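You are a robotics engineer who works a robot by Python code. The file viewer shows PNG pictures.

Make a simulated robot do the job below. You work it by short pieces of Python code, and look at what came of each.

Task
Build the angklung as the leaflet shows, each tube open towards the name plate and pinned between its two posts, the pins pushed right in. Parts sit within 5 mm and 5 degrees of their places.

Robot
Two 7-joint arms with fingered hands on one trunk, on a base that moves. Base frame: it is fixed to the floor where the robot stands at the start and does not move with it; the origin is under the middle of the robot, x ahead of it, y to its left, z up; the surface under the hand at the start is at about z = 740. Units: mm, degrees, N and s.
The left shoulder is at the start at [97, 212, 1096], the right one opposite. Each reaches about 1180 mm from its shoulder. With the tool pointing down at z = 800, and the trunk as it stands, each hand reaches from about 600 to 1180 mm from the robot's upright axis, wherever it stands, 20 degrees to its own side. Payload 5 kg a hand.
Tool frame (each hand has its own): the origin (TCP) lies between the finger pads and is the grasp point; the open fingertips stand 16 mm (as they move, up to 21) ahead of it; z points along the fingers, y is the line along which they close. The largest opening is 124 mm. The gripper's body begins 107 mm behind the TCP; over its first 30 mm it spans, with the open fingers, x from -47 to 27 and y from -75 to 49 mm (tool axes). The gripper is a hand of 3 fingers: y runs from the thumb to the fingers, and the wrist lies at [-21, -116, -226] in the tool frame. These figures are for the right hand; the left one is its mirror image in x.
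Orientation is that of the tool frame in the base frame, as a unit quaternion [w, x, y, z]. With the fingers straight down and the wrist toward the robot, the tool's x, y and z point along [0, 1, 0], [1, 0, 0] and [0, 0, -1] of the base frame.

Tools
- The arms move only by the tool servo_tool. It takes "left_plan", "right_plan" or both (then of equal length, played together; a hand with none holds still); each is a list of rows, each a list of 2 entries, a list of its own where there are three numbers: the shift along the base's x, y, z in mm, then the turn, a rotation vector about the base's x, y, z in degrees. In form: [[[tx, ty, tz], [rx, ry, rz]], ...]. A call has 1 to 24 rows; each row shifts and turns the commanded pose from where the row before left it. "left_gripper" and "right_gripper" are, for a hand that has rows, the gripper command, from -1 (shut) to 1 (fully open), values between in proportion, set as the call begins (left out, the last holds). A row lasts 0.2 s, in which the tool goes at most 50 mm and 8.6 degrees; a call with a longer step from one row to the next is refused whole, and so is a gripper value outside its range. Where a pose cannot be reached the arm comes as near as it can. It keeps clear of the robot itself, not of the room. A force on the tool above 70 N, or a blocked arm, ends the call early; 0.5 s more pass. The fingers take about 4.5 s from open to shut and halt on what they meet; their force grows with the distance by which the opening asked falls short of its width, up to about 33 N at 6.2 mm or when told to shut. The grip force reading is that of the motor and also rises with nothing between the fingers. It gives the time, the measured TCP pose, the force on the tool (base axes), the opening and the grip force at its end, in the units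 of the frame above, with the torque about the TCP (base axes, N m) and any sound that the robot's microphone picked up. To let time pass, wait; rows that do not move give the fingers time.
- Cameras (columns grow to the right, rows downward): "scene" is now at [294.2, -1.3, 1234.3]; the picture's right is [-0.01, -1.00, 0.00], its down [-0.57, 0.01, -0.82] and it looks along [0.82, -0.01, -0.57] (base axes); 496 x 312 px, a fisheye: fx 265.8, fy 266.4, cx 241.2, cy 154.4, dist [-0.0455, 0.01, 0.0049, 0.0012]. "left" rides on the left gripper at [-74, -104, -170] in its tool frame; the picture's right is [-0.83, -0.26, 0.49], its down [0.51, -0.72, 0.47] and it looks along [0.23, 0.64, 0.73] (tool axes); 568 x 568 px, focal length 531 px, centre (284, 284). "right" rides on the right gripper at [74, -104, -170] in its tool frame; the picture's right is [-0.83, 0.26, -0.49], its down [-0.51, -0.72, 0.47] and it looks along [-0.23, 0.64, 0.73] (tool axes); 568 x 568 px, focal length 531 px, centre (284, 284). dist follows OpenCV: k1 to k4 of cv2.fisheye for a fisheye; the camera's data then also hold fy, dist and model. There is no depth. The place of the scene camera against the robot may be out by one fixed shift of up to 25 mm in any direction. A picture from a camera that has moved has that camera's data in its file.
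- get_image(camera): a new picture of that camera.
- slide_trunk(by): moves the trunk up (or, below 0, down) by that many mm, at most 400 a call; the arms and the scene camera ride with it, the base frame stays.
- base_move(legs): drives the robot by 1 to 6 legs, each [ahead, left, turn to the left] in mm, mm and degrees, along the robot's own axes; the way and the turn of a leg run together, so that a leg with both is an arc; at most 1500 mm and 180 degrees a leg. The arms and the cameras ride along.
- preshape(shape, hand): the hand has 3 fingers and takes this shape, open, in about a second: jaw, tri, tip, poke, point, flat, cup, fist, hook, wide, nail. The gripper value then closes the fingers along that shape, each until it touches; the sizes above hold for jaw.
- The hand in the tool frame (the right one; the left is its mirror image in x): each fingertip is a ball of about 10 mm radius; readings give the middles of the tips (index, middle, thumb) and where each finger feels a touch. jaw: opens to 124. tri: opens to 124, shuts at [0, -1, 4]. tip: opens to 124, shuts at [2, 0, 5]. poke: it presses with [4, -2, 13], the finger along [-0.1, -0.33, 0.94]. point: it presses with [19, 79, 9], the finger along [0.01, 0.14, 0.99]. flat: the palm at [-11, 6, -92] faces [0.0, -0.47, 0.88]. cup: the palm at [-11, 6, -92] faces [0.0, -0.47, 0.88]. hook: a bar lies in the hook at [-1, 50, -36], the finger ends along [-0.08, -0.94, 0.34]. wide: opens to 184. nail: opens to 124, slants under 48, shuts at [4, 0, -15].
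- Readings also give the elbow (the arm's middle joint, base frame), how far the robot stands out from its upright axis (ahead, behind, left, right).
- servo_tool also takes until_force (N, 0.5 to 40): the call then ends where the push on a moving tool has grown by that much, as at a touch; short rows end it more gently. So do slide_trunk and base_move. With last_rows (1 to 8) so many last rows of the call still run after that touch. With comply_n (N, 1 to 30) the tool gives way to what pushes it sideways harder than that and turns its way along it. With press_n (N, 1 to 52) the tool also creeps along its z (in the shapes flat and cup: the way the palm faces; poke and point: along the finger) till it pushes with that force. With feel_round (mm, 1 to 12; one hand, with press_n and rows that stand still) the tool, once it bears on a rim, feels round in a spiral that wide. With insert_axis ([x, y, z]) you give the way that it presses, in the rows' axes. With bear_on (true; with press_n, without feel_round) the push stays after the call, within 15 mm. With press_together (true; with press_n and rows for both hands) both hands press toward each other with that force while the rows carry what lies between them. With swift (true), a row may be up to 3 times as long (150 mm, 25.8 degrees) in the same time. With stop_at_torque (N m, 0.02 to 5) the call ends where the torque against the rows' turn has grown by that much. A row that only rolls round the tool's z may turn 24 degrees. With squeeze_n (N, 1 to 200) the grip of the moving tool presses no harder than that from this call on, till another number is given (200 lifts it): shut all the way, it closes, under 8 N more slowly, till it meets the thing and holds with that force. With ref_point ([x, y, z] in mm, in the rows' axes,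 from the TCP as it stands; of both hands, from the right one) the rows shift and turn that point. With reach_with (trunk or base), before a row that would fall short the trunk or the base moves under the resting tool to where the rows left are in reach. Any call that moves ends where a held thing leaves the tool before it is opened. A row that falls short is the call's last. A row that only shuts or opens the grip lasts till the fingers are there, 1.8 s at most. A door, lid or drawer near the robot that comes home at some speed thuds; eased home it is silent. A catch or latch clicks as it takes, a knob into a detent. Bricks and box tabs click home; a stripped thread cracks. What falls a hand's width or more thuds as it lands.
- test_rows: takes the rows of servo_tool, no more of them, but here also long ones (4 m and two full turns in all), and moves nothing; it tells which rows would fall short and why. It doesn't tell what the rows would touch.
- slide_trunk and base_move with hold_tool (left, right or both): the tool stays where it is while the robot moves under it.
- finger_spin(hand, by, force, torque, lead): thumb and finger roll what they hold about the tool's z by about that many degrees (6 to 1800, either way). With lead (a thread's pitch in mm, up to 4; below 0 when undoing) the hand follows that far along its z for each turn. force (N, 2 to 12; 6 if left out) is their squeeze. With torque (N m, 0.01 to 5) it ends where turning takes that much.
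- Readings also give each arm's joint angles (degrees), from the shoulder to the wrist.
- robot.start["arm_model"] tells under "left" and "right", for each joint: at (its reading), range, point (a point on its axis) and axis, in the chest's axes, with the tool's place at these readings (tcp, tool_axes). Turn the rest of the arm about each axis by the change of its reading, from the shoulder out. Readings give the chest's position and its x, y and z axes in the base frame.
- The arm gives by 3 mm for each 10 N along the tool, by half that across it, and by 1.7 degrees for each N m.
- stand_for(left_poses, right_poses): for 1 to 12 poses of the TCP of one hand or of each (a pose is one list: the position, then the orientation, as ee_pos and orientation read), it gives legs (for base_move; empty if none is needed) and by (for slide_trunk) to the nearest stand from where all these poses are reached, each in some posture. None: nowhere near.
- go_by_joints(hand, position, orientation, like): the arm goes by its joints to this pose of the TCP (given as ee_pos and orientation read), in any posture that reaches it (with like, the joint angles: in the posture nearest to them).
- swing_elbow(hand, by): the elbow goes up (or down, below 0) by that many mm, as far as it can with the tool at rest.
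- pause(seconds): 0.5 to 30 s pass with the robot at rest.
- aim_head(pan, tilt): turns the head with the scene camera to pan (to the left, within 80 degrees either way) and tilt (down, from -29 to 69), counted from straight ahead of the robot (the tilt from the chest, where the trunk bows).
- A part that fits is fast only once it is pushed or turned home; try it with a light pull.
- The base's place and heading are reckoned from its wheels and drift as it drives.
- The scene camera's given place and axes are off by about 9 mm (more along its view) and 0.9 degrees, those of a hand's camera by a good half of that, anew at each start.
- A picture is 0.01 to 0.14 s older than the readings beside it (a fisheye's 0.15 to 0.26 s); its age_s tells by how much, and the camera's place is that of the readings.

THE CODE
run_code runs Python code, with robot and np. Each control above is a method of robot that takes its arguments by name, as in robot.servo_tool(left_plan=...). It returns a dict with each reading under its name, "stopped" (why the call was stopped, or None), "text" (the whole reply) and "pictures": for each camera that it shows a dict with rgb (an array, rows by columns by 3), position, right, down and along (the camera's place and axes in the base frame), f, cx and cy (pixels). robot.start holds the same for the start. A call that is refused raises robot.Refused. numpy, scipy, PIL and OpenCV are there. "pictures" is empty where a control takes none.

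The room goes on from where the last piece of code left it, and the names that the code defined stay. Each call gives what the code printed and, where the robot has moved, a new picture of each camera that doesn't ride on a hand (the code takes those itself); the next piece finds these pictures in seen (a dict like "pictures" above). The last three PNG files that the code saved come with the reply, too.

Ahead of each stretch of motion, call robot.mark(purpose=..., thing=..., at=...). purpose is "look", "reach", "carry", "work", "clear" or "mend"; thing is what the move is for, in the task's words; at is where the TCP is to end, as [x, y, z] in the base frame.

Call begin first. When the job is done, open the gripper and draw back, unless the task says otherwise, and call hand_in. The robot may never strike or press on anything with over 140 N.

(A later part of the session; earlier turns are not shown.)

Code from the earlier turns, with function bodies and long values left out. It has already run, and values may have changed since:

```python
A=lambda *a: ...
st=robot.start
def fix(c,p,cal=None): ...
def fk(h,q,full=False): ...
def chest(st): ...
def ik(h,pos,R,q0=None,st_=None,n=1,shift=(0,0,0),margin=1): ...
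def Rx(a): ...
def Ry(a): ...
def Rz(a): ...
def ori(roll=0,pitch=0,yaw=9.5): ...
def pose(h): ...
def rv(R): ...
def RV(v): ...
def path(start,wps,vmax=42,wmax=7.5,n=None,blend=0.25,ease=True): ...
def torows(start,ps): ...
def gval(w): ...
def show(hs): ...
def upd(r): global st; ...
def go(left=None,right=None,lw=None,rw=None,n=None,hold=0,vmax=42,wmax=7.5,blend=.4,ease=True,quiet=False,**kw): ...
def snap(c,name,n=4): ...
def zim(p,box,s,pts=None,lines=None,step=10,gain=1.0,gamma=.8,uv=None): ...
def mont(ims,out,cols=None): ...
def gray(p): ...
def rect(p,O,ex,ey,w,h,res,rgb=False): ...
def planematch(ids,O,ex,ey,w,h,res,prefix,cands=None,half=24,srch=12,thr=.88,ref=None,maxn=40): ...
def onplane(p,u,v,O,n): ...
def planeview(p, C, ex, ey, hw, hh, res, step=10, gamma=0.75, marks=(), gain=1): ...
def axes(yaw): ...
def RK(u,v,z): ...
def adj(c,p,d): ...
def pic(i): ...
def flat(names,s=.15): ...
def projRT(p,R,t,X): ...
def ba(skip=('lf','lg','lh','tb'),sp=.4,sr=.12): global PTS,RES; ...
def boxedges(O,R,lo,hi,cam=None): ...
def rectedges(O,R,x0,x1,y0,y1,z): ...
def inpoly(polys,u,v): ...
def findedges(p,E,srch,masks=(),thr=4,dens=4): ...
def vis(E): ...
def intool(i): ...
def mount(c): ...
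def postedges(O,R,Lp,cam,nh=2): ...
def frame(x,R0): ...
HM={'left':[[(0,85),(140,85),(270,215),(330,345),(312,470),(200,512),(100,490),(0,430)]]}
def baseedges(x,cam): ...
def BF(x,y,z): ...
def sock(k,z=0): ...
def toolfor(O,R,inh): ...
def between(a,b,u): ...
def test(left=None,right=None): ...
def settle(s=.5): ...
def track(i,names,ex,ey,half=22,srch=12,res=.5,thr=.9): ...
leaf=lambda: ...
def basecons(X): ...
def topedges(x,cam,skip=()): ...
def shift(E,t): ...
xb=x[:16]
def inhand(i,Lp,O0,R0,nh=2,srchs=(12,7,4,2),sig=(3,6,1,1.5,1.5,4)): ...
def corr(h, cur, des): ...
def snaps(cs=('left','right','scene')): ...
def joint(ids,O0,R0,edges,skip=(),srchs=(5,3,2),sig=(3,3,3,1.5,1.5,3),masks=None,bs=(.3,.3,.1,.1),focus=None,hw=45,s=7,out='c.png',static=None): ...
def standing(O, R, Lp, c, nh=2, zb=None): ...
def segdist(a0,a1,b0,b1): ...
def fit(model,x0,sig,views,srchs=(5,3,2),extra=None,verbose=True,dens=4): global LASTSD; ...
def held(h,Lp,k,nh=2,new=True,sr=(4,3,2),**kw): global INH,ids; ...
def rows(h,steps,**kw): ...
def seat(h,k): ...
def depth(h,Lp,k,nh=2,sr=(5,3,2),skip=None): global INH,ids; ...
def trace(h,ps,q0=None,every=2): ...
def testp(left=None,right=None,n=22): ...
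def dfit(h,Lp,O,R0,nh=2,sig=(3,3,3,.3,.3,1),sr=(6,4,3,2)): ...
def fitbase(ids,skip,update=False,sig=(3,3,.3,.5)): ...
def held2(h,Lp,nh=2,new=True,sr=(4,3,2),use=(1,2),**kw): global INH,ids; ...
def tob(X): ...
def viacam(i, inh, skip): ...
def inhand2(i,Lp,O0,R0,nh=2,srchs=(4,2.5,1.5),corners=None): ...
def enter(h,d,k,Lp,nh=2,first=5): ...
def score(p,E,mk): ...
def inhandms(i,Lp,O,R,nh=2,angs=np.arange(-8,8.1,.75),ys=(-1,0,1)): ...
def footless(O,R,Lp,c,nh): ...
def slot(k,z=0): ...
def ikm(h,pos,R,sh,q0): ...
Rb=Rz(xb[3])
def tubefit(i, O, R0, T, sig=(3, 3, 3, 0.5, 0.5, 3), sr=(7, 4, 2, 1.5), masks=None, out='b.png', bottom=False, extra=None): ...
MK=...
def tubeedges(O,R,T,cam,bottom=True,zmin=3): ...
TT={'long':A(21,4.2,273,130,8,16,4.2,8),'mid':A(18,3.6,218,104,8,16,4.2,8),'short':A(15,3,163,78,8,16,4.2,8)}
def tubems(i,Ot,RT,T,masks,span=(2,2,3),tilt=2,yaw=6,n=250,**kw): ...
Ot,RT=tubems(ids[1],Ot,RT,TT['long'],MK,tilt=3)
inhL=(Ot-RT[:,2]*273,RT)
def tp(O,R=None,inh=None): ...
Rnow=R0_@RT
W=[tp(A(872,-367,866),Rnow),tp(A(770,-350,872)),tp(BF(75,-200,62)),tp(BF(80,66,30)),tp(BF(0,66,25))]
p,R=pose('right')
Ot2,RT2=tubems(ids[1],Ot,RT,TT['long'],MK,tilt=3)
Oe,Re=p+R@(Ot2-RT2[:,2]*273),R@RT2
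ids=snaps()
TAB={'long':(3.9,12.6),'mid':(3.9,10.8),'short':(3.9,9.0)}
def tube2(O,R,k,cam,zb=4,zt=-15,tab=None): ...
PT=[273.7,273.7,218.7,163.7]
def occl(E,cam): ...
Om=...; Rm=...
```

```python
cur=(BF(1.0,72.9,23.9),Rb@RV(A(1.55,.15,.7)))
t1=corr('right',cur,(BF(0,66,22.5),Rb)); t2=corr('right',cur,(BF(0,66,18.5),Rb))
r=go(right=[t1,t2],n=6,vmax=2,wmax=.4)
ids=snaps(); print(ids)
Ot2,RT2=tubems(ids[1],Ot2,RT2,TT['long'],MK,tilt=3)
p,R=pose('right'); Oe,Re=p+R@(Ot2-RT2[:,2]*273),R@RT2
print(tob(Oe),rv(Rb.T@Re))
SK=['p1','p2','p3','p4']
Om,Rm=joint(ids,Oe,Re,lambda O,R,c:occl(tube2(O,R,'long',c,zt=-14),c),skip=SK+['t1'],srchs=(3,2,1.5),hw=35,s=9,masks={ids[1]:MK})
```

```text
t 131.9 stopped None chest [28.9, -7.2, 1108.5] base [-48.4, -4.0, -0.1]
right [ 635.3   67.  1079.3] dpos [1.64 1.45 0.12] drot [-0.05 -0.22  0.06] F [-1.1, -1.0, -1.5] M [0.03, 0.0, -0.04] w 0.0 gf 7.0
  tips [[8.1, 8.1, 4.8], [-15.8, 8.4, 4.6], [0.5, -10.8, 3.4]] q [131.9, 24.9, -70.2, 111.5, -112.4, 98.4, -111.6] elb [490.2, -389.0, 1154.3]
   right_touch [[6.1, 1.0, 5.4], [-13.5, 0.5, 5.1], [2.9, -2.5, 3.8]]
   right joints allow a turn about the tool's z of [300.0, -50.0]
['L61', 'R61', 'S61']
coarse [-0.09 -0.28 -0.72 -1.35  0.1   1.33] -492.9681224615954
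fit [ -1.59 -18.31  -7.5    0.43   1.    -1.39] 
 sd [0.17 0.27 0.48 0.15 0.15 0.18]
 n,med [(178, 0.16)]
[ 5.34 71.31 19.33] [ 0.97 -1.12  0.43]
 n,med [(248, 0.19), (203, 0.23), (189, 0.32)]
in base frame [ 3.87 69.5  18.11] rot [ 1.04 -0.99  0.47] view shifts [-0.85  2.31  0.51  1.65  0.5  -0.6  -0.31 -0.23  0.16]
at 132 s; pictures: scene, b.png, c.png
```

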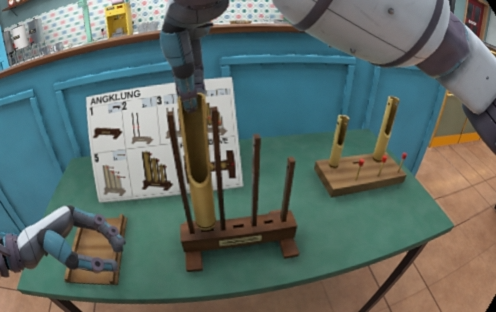

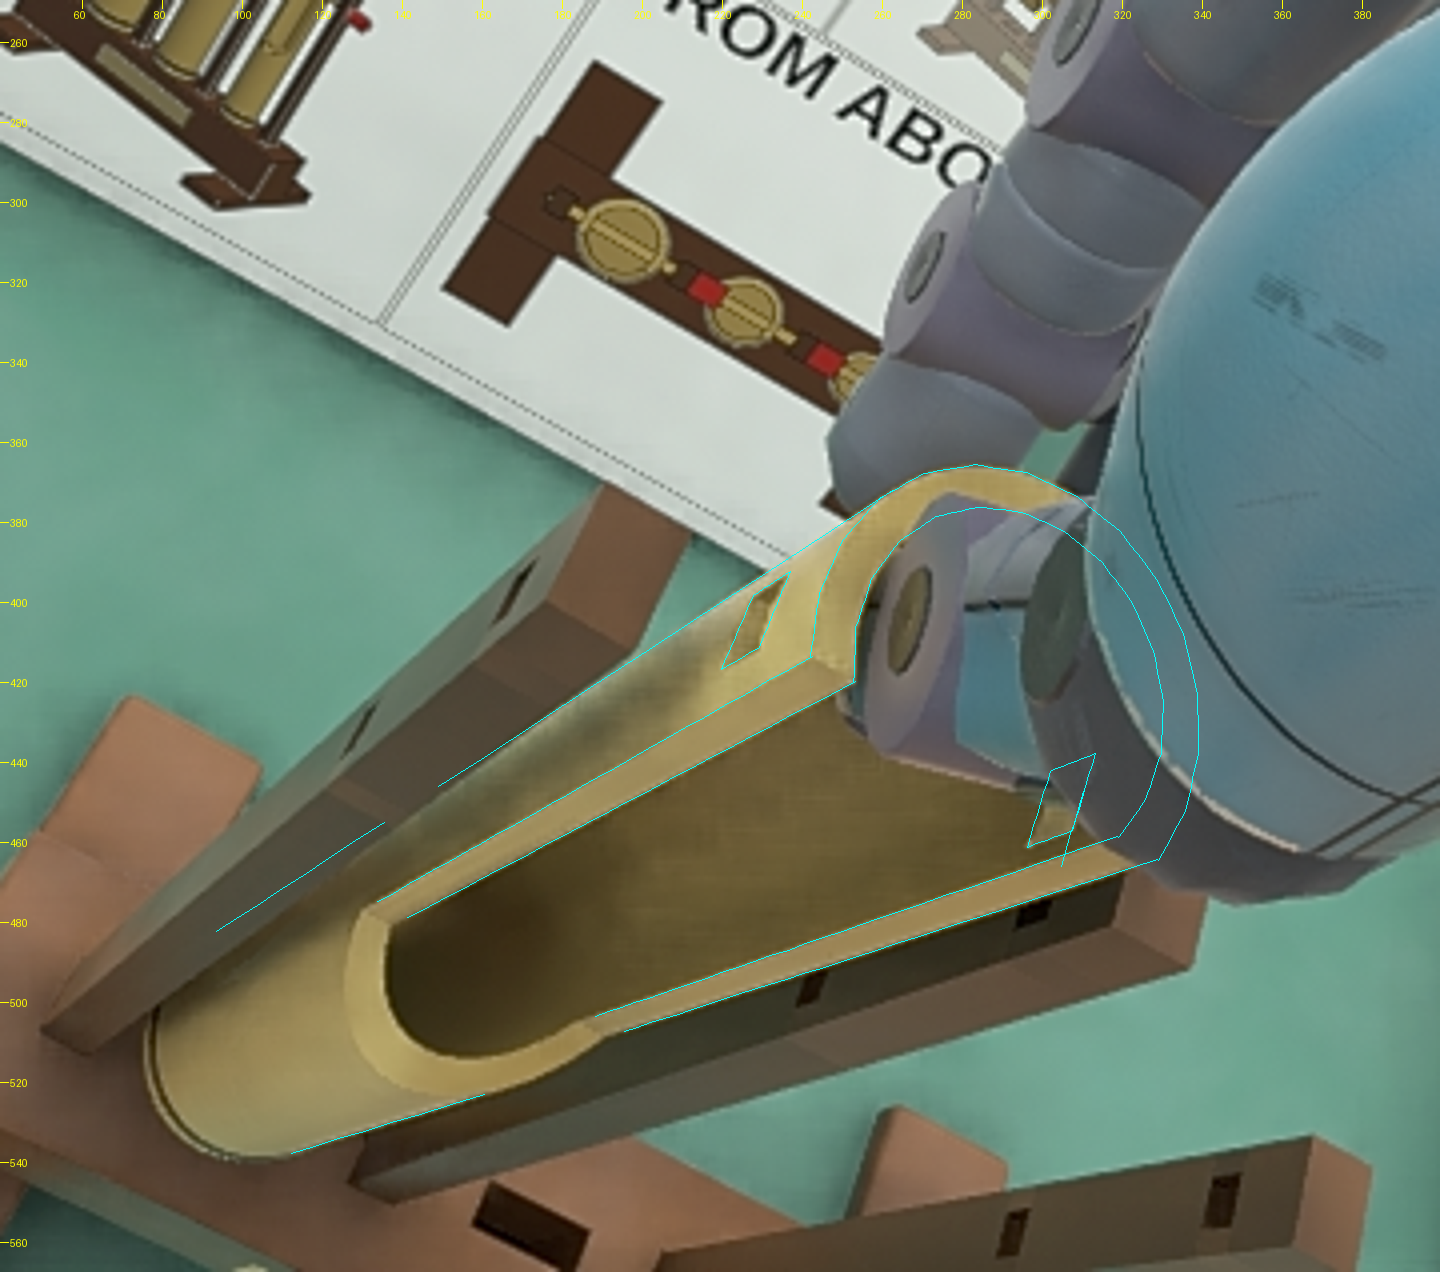

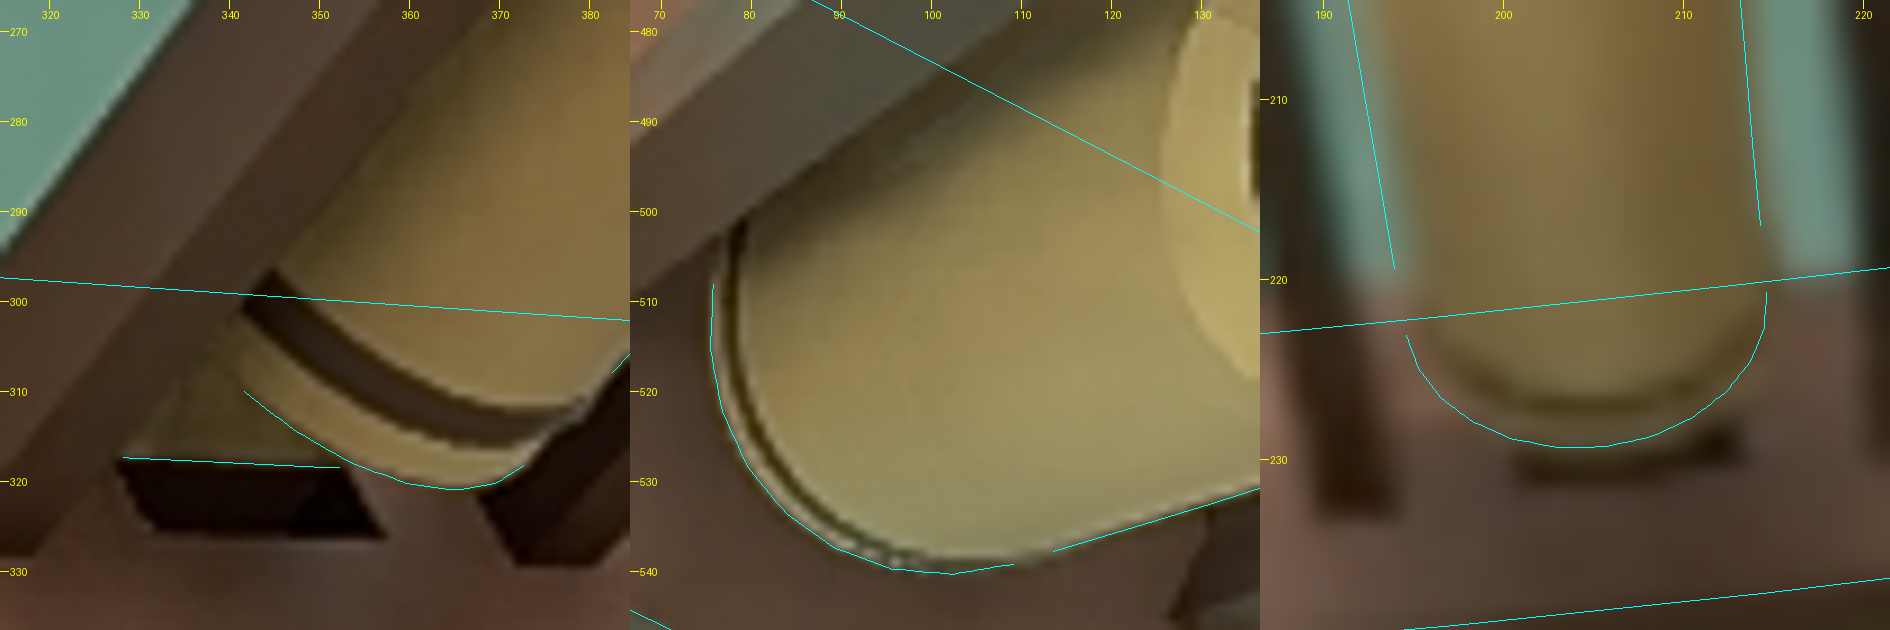

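```python
def quick(ids,k,Ot_,RT_,sk,hw=35,s=9,ms=False):
    H=TT[k][2]
    if ms: Ot_,RT_=tubems(ids[1],Ot_,RT_,TT[k],MK,tilt=2)
    else: Ot_,RT_=tubefit(ids[1],Ot_,RT_,TT[k],masks=MK,sr=(4,2.5,1.5),sig=(.5,.5,.5,1,1,1))
    p,R=pose('right'); Oe,Re=p+R@(Ot_-RT_[:,2]*H),R@RT_
    print('kin',tob(Oe),rv(Rb.T@Re))
    Om,Rm=joint(ids,Oe,Re,lambda O,R,c:occl(tube2(O,R,k,c,zt=-14),c),skip=SK+sk,srchs=(3,2,1.5),hw=hw,s=s,masks={ids[1]:MK})
    return Ot_,RT_,Om,Rm
ids=snaps(); print(ids)
r=robot.get_image(camera='right'); print(r['text'][:300])
Ot2,RT2,Om,Rm=quick(ids,'long',Ot2,RT2,['t1'])
r=robot.get_image(camera='right'); print(r['text'][:300])
```

```text
['L62', 'R62', 'S62']
taken
fit [ -1.61 -18.28  -7.48   0.04   0.04  -0.04] 
 sd [0.12 0.19 0.32 0.13 0.14 0.18]
 n,med [(178, 0.15)]
kin [ 5.16 71.48 19.32] [ 1.01 -1.08  0.47]
 n,med [(247, 0.19), (203, 0.23), (189, 0.34)]
in base frame [ 3.87 69.51 18.12] rot [ 1.04 -0.99  0.47] view shifts [-0.86  2.32  0.52  1.65  0.49 -0.62 -0.32 -0.25  0.19]
taken
at 132 s; pictures: b.png, c.png
```

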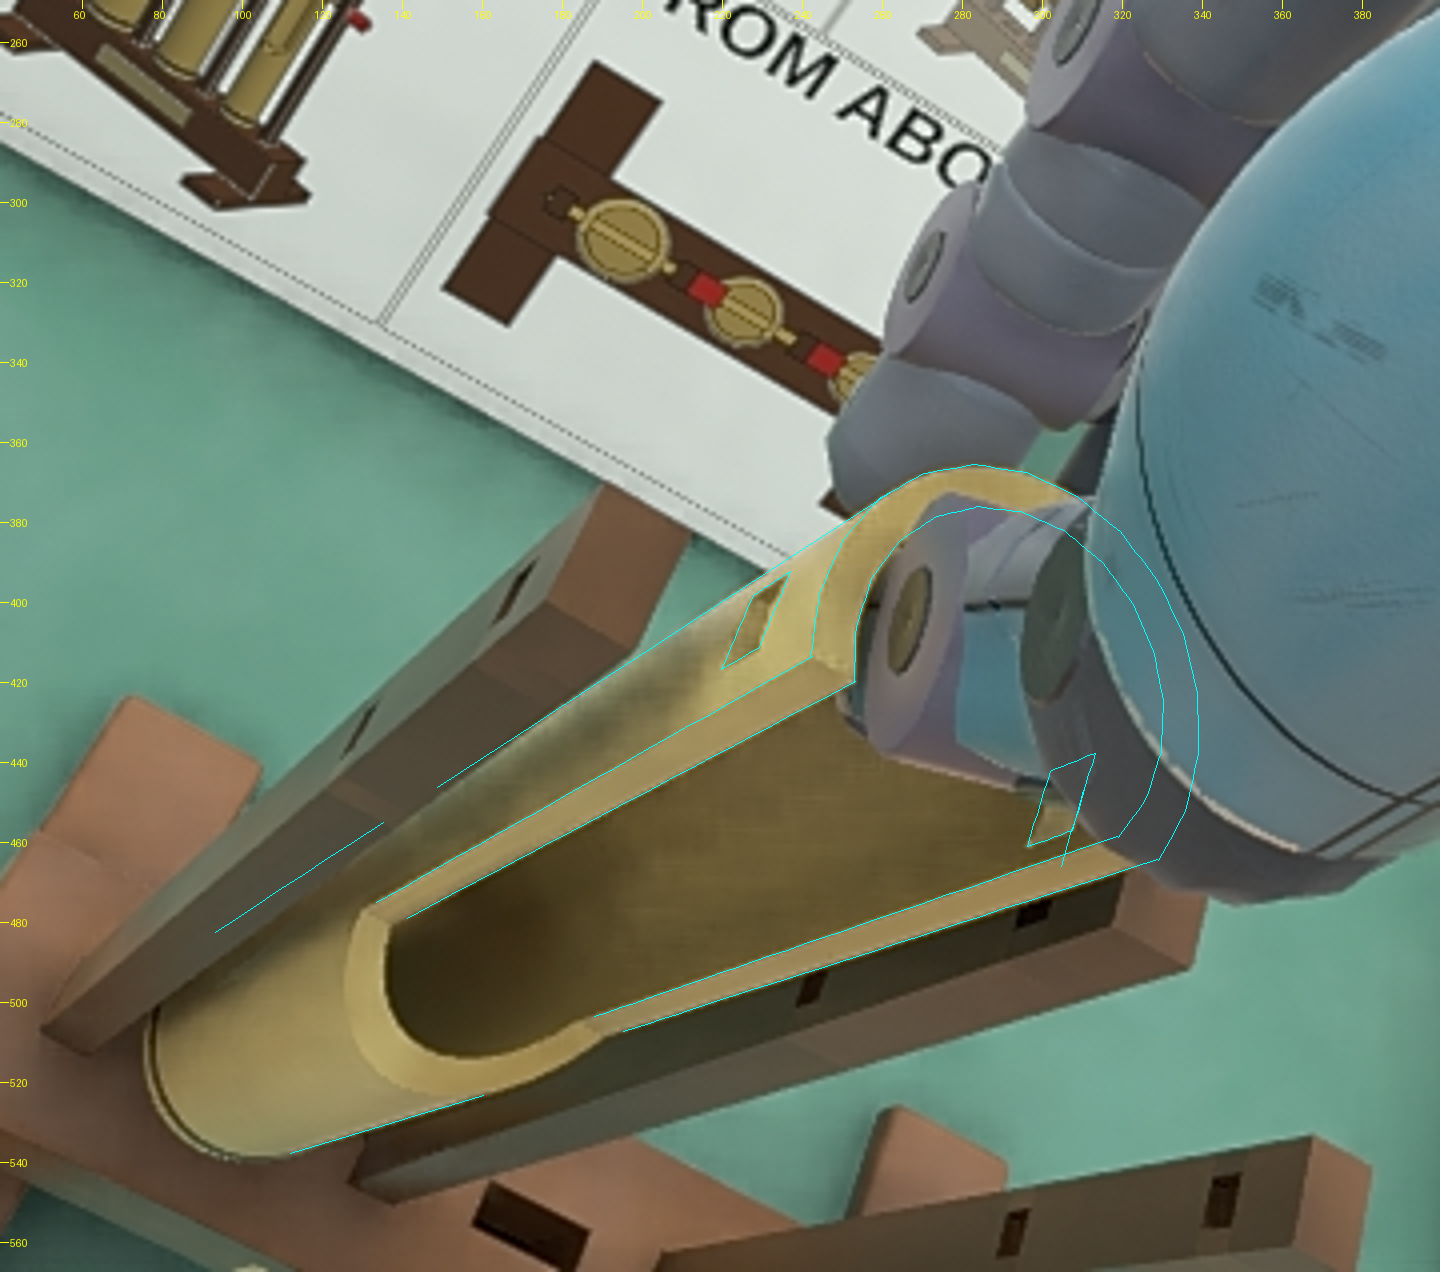

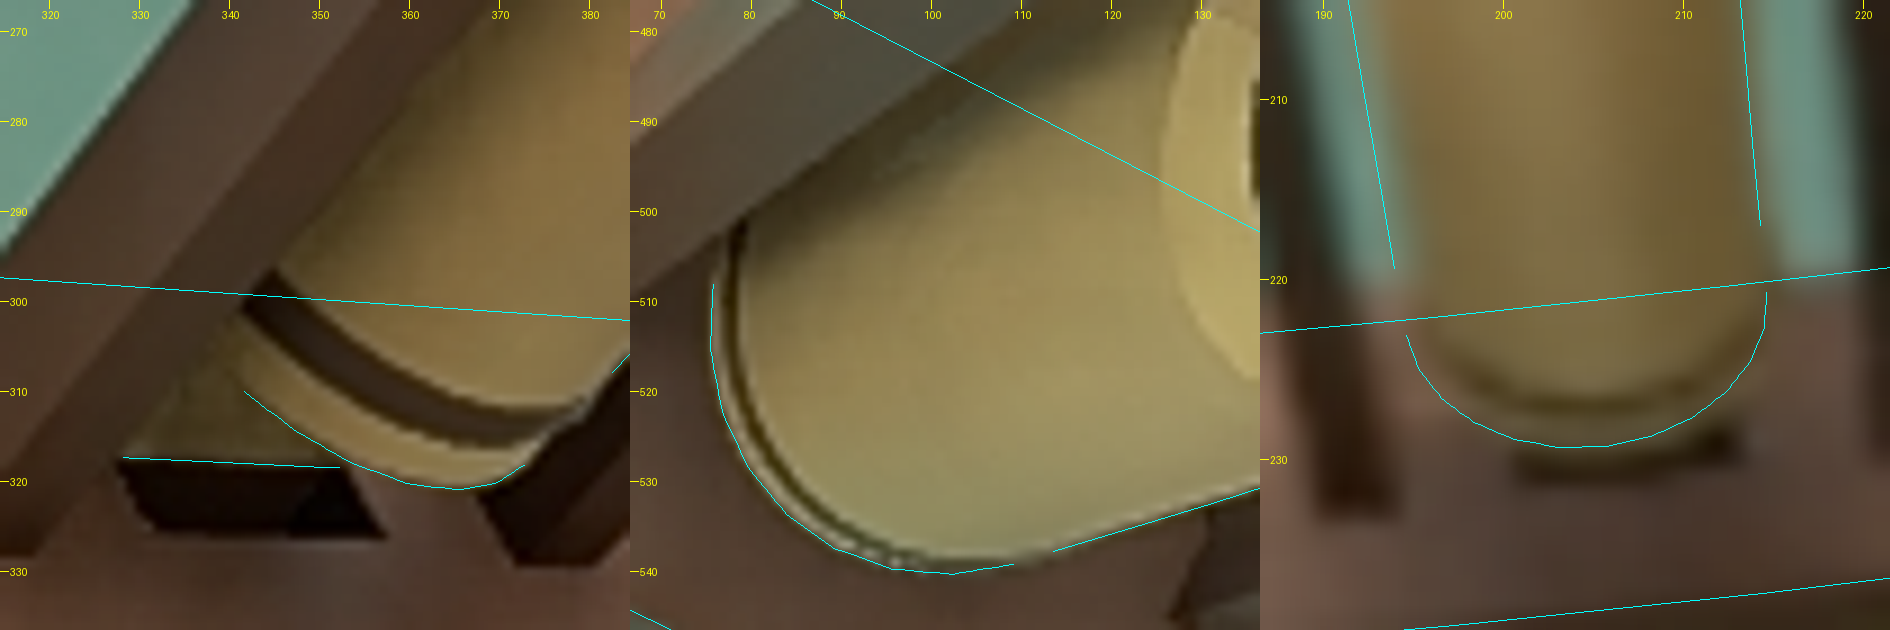

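```python
for j in range(2):
    upd(robot.pause(seconds=0.5)); ids=snaps(); print(ids,st['clock'],st['right_wrist_force'],st.get('right_touch'))
    Ot2,RT2,Om,Rm=quick(ids,'long',Ot2,RT2,['t1'])
import os; os.remove('b.png')
```

```text
['L63', 'R63', 'S63'] 132.4 [-0.1, -0.1, -0.9] [[5.4, 1.2, 4.8], [-13.1, 0.1, 4.8], [2.6, -1.6, 3.1]]
fit [ -1.63 -18.27  -7.38  -0.14  -0.06   0.02] 
 sd [0.12 0.19 0.33 0.13 0.14 0.18]
 n,med [(174, 0.15)]
kin [ 4.75 71.73 19.28] [ 1.05 -0.98  0.45]
 n,med [(245, 0.21), (201, 0.18), (187, 0.36)]
in base frame [ 4.54 69.79 17.92] rot [ 1.07 -1.11  0.48] view shifts [-0.98  2.14  0.7   1.67  0.31 -0.64 -0.19  0.37 -0.2 ]
['L64', 'R64', 'S64'] 132.9 [1.0, -0.3, -1.4] [[5.8, 1.0, 4.7], [-12.6, -0.3, 4.2], [3.0, -2.2, 2.8]]
fit [ -1.59 -18.27  -7.3   -0.13  -0.25  -0.02] 
 sd [0.12 0.19 0.33 0.13 0.14 0.18]
 n,med [(177, 0.16)]
kin [ 5.4  70.62 19.09] [ 0.81 -1.12  0.48]
 n,med [(244, 0.2), (202, 0.19), (190, 0.33)]
in base frame [ 5.37 68.58 17.67] rot [ 0.81 -1.27  0.45] view shifts [-0.83  2.05  0.63  1.65  0.27 -0.51 -0.37  0.43  0.02]
at 133 s; pictures: scene, c.png
```

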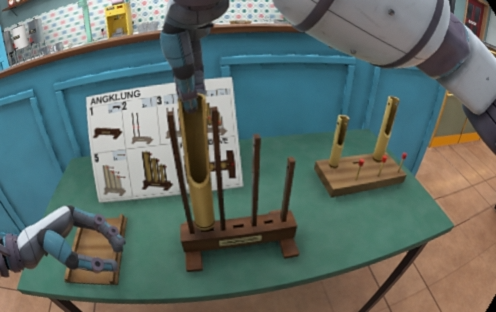

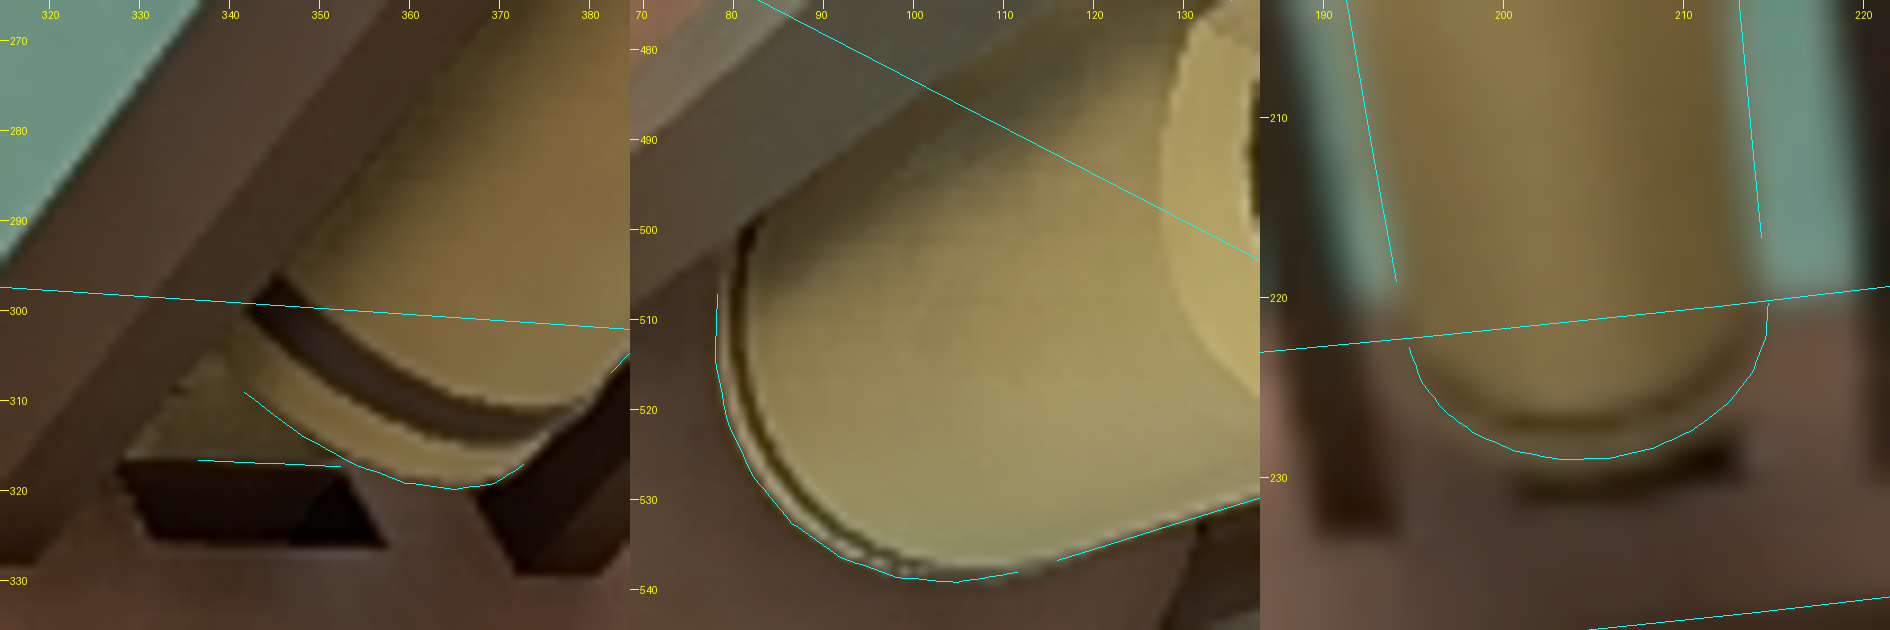

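```python
def smooth(h,d,**kw):
    w=A(.75,1,1,1,.75); w=w/w.sum(); return rows(h,[Rb@np.array(d,float)*k for k in w],**kw)
r=smooth('right',(-7.3,-2.9,-1.3))
ids=snaps(); print(ids)
Ot2,RT2,Om,Rm=quick(ids,'long',Ot2,RT2,['t1']); os.remove('b.png')
```

```text
t 134.1 stopped None chest [29.0, -7.2, 1108.5] base [-48.3, -4.1, -0.1]
right [ 626.9   62.3 1076.9] dpos [-0.05  0.83 -0.98] drot [ 0.03 -0.13  0.22] F [-0.7, -0.7, -0.7] M [0.0, -0.03, 0.01] w 0.0 gf 7.6
  tips [[8.1, 8.1, 4.8], [-15.8, 8.4, 4.6], [0.5, -10.8, 3.4]] q [131.8, 25.6, -69.9, 112.9, -112.1, 98.7, -111.0] elb [488.3, -395.1, 1154.9]
   right_touch [[6.0, 0.9, 5.1], [-12.8, -0.3, 5.0], [3.2, -1.7, 2.5]]
   right joints allow a turn about the tool's z of [300.0, -50.0]
['L65', 'R65', 'S65']
fit [ -1.62 -18.1   -7.19   0.1   -0.36   0.06] 
 sd [0.12 0.19 0.33 0.11 0.09 0.17]
 n,med [(183, 0.14)]
kin [-3.17 65.45 16.62] [ 0.44 -1.19  0.59]
 n,med [(208, 0.17), (250, 0.19), (190, 0.34)]
in base frame [-3.25 64.73 17.03] rot [ 0.6  -1.06  0.43] view shifts [ 0.03  0.7  -0.14  0.5   1.02 -0.14 -0.09  0.12 -0.12]
at 134 s; pictures: scene, c.png
```

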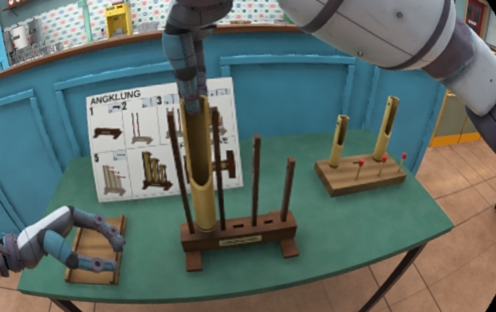

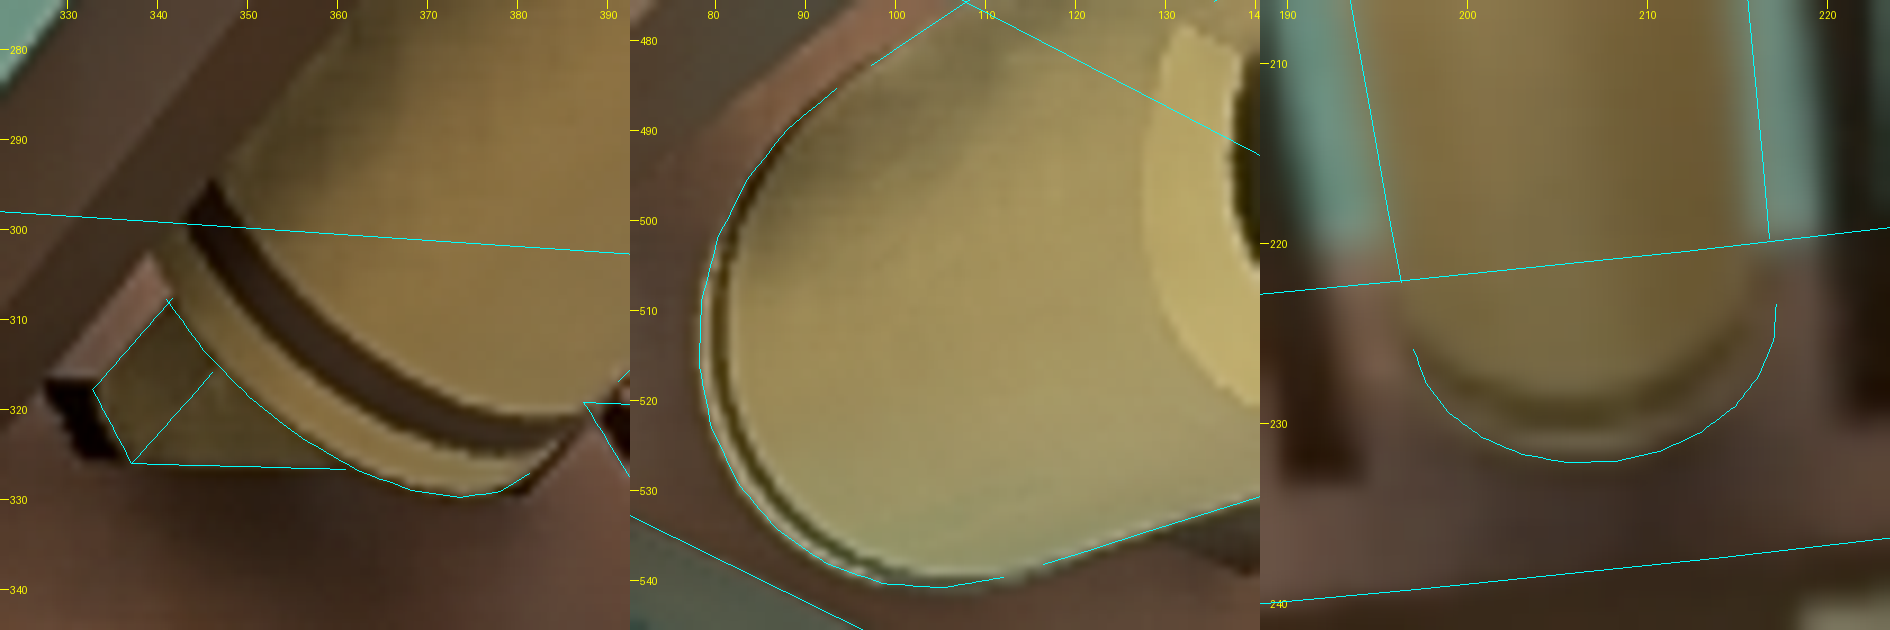

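```python
r=smooth('right',(2.5,1.0,-1.0))
ids=snaps(); print(ids)
Ot2,RT2,Om,Rm=quick(ids,'long',Ot2,RT2,['t1']); os.remove('b.png')
print('tab',tob(Om-Rm[:,2]*14))
def slotlines(k,z=0):
    t=xb[12+k]; return [(e[0],e[1]) for e in rectedges(xb[:3],Rb,-xb[12],xb[12],(2-k)*66-t,(2-k)*66+t,z)]
pL=pic(ids[0]); zim(pL,(315,295,375,340),14,lines=slotlines(1),gain=1.5).save('a.png')
```

```text
t 135.4 stopped None chest [28.9, -7.2, 1108.5] base [-48.3, -4.0, -0.1]
right [ 629.1   61.5 1076.1] dpos [-0.15 -1.38 -0.78] drot [ 0.03 -0.13  0.06] F [-0.2, 0.6, -0.6] M [-0.04, -0.03, -0.02] w 0.0 gf 7.7
  tips [[9.4, 8.1, 4.6], [-15.8, 8.4, 4.6], [-0.3, -10.1, 2.8]] q [131.7, 25.4, -70.1, 112.4, -112.3, 98.5, -111.2] elb [489.5, -393.6, 1154.9]
   right_touch [[6.8, 0.4, 5.0], [-13.0, -0.1, 4.5], [2.9, -2.8, 3.2]]
   right joints allow a turn about the tool's z of [300.0, -50.0]
['L66', 'R66', 'S66']
fit [ -1.36 -17.69  -7.41   0.32   0.09   0.44] 
 sd [0.12 0.19 0.33 0.11 0.09 0.17]
 n,med [(186, 0.15)]
kin [-2.2  64.92 16.01] [ 0.51 -0.88 -0.02]
 n,med [(233, 0.15), (249, 0.16), (191, 0.3)]
in base frame [-1.58 65.2  15.43] rot [ 0.5  -0.7  -0.08] view shifts [-0.15  0.87 -0.1   1.13 -0.97  0.52 -0.   -0.03 -0.31]
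tab [-1.41 65.32  1.43]
at 135 s; pictures: scene, c.png, a.png
```

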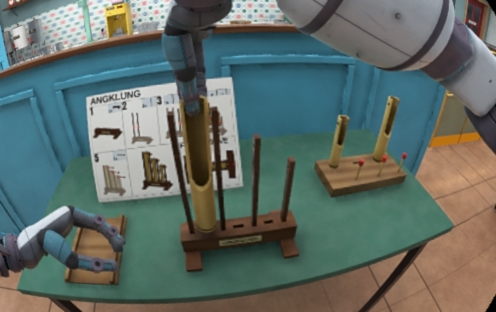

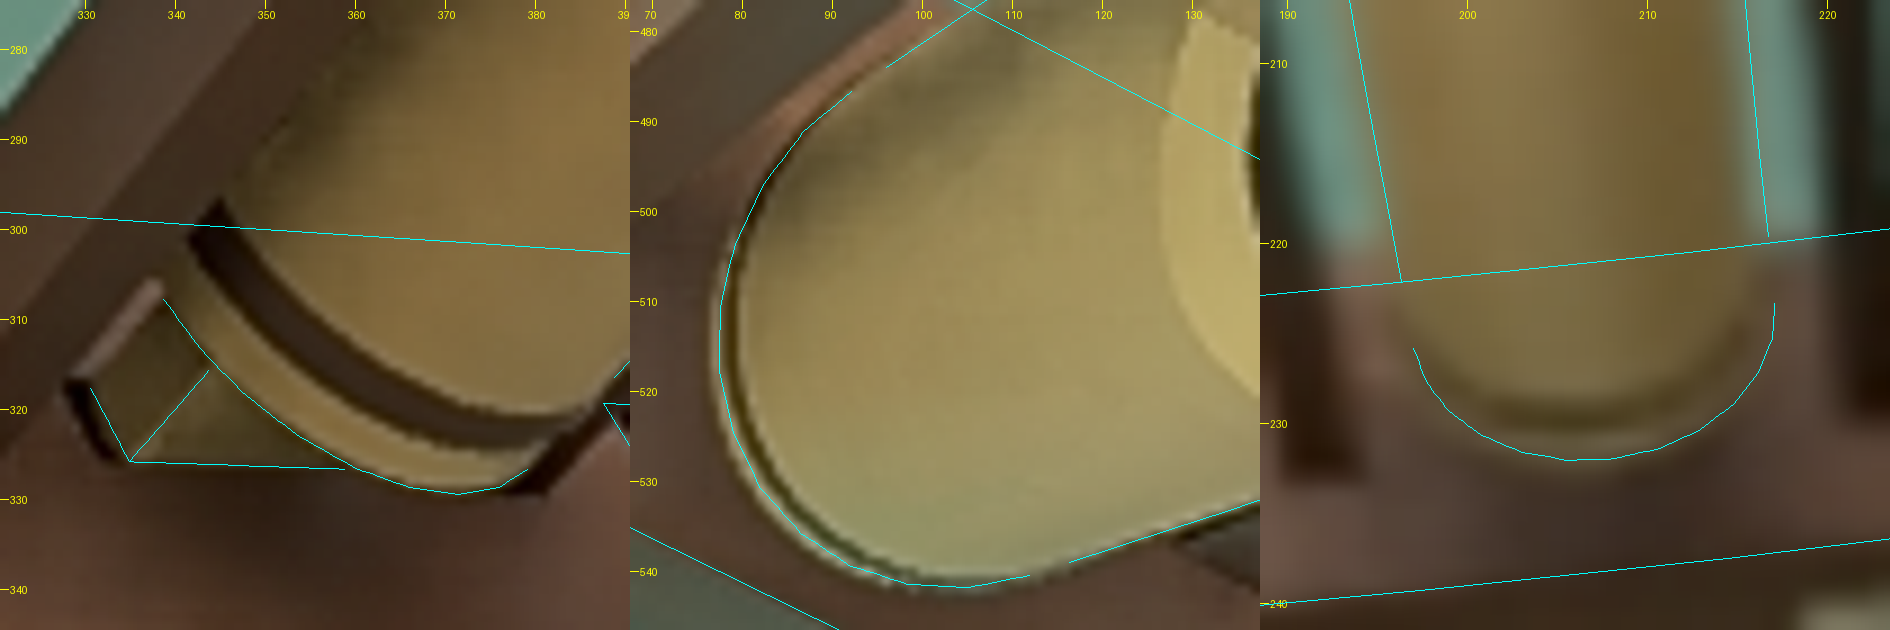

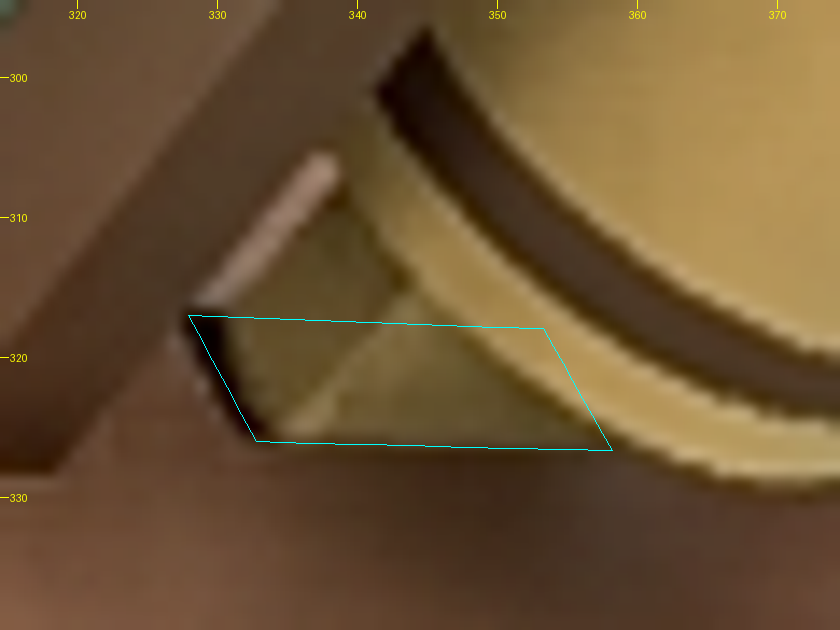

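```python
r=rows('right',[Rb@A(.5,.3,-.3),Rb@A(.5,.2,-.5)]+[(0,0,-1)]*6,until_force=2.5)
ids=snaps(); print(ids)
Ot2,RT2,Om,Rm=quick(ids,'long',Ot2,RT2,['t1']); os.remove('b.png')
print('tab',tob(Om-Rm[:,2]*14),'top',tob(Om+Rm[:,2]*273))
pL=pic(ids[0]); zim(pL,(315,295,375,340),14,lines=slotlines(1),gain=1.5).save('a.png')
```

```text
t 137.4 stopped None chest [29.0, -7.2, 1108.5] base [-48.3, -4.0, -0.1]
right [ 630.9   63.3 1069.3] dpos [ 0.75 -0.23 -0.78] drot [ 0.03 -0.13  0.06] F [-0.4, 1.2, -0.3] M [-0.04, -0.03, 0.0] w 0.0 gf 7.3
  tips [[9.4, 8.1, 4.6], [-15.8, 8.4, 4.6], [-0.3, -10.1, 2.8]] q [131.2, 25.6, -70.4, 112.7, -112.8, 98.2, -111.1] elb [490.5, -394.0, 1150.1]
   right_touch [[6.6, 0.8, 5.7], [-13.6, 0.1, 4.8], [3.4, -2.1, 2.4]]
   right joints allow a turn about the tool's z of [300.0, -50.0]
['L67', 'R67', 'S67']
fit [ -1.32 -17.66  -7.5    0.02  -0.06   0.17] 
 sd [0.12 0.19 0.33 0.11 0.09 0.18]
 n,med [(186, 0.19)]
kin [-0.15 66.14  9.29] [ 0.44 -0.87 -0.19]
 n,med [(243, 0.14), (243, 0.18), (185, 0.28)]
in base frame [-0.35 64.81  8.69] rot [ 0.52 -0.65 -0.21] view shifts [-0.13  0.73 -0.09  0.24  0.75 -0.2  -0.24  0.2   0.04]
tab [-0.19 64.93 -5.31] top [ -3.47  62.33 281.66]
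at 137 s; pictures: scene, c.png, a.png
```

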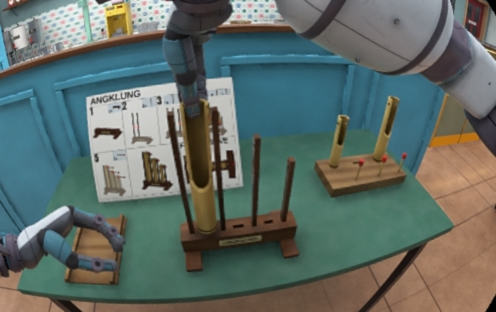

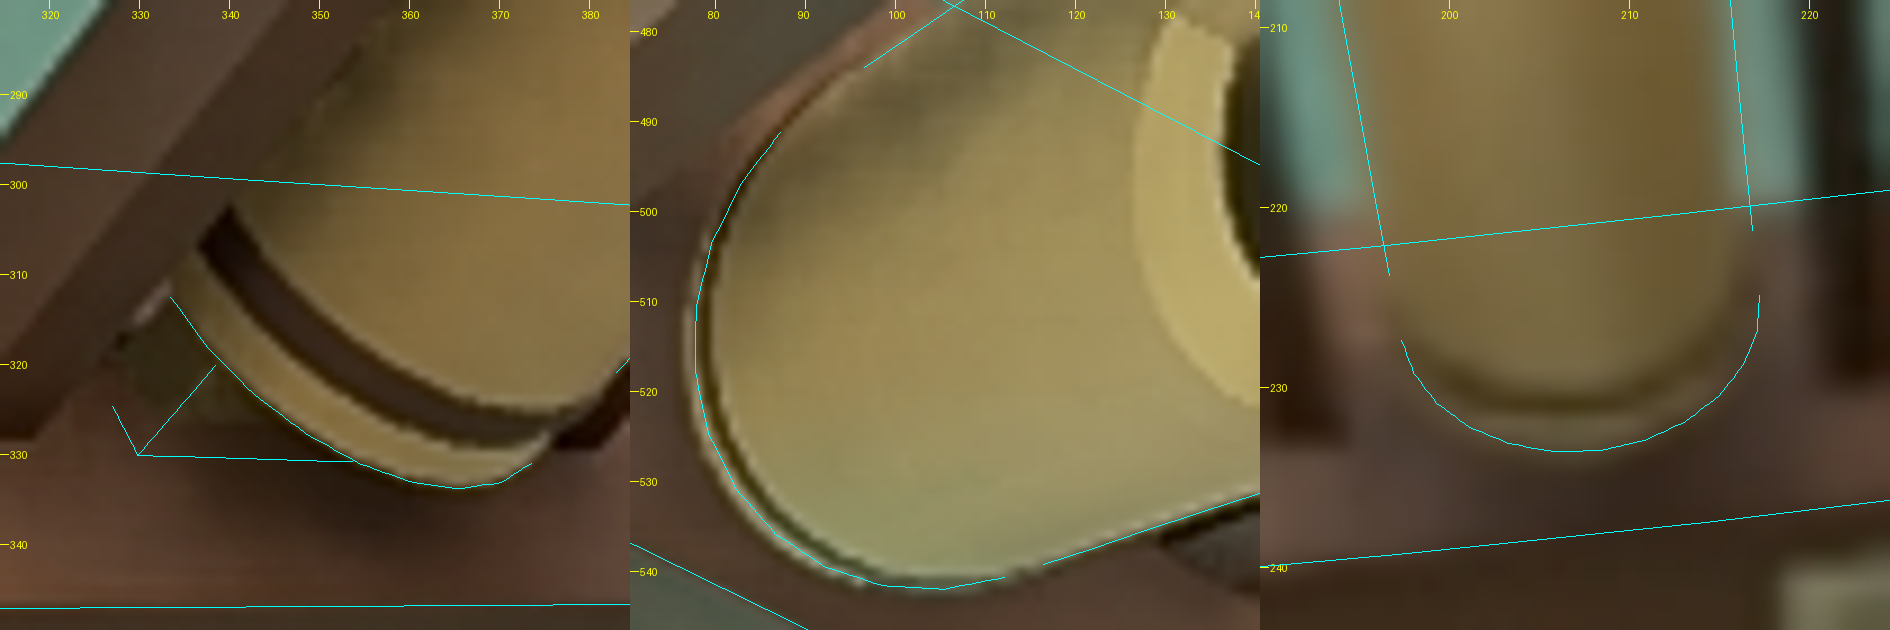

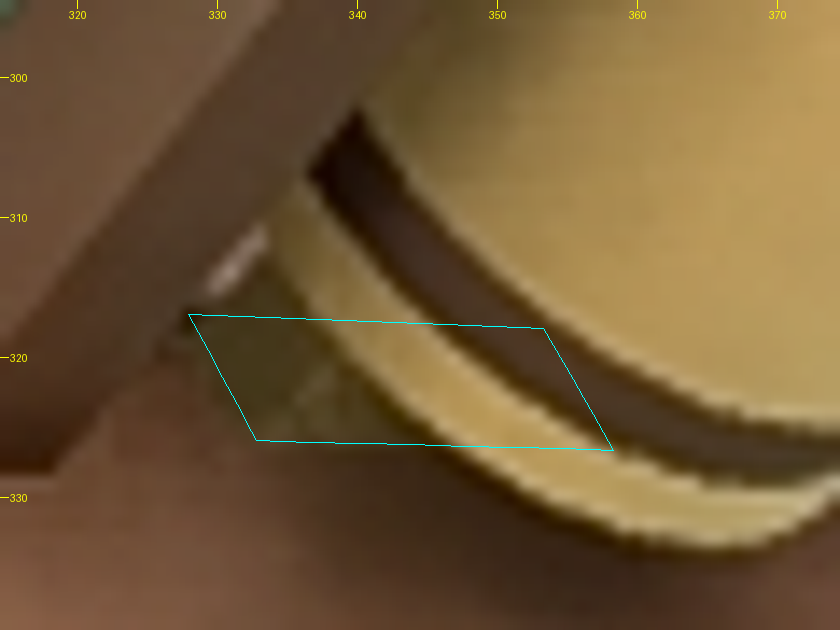

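```python
r=rows('right',[Rb@A(1.05,1,-1.5)]*3+[(0,0,-1.2)]*10,until_force=3)
ids=snaps(); print(ids)
Ot2,RT2,Om,Rm=quick(ids,'long',Ot2,RT2,['t1'])
print('tab',tob(Om-Rm[:,2]*14),'top',tob(Om+Rm[:,2]*273))
```

```text
t 140.6 stopped stopped in row 13 (right hand): the force on the tool changed by as much as was asked; the commanded pose now lies on the row's line, as far along as the tool got chest [28.8, -7.2, 1108.5] base [-48.3, -4.0, -0.1]
right [ 633.    68.5 1057.1] dpos [0.24 1.48 3.52] drot [0.01 0.03 0.22] F [0.0, 0.9, 0.8] M [0.01, 0.01, 0.0] w 0.0 gf 7.4
  tips [[9.4, 8.1, 4.6], [-14.7, 8.1, 5.1], [-0.3, -10.1, 2.8]] q [130.4, 25.2, -71.3, 112.8, -114.0, 97.5, -110.6] elb [490.2, -391.9, 1142.4]
   right_touch [[7.6, 1.7, 5.4], [-12.1, 0.0, 5.7], [1.2, -2.1, 3.7]]
   right joints allow a turn about the tool's z of [300.0, -50.0]
   stopped in row 13 (right hand) the force on the tool changed by as much as was asked; the commanded pose now lies on the row's line, as far along as the tool got
['L68', 'R68', 'S68']
fit [ -1.1  -17.33  -7.53   0.46  -0.9    0.77] 
 sd [0.13 0.19 0.34 0.12 0.09 0.18]
 n,med [(188, 0.23)]
kin [ 0.46 66.7  -2.85] [-0.48 -0.31 -0.8 ]
 n,med [(275, 0.16), (195, 0.17), (187, 0.3)]
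in base frame [ 0.82 65.92 -4.55] rot [-0.39 -0.32 -0.62] view shifts [-0.5   1.06  0.19  2.03  1.28  0.07  0.11  0.38 -0.56]
tab [  0.89  65.82 -18.55] top [ -0.67  67.77 268.44]
at 141 s; pictures: scene, b.png, c.png
```

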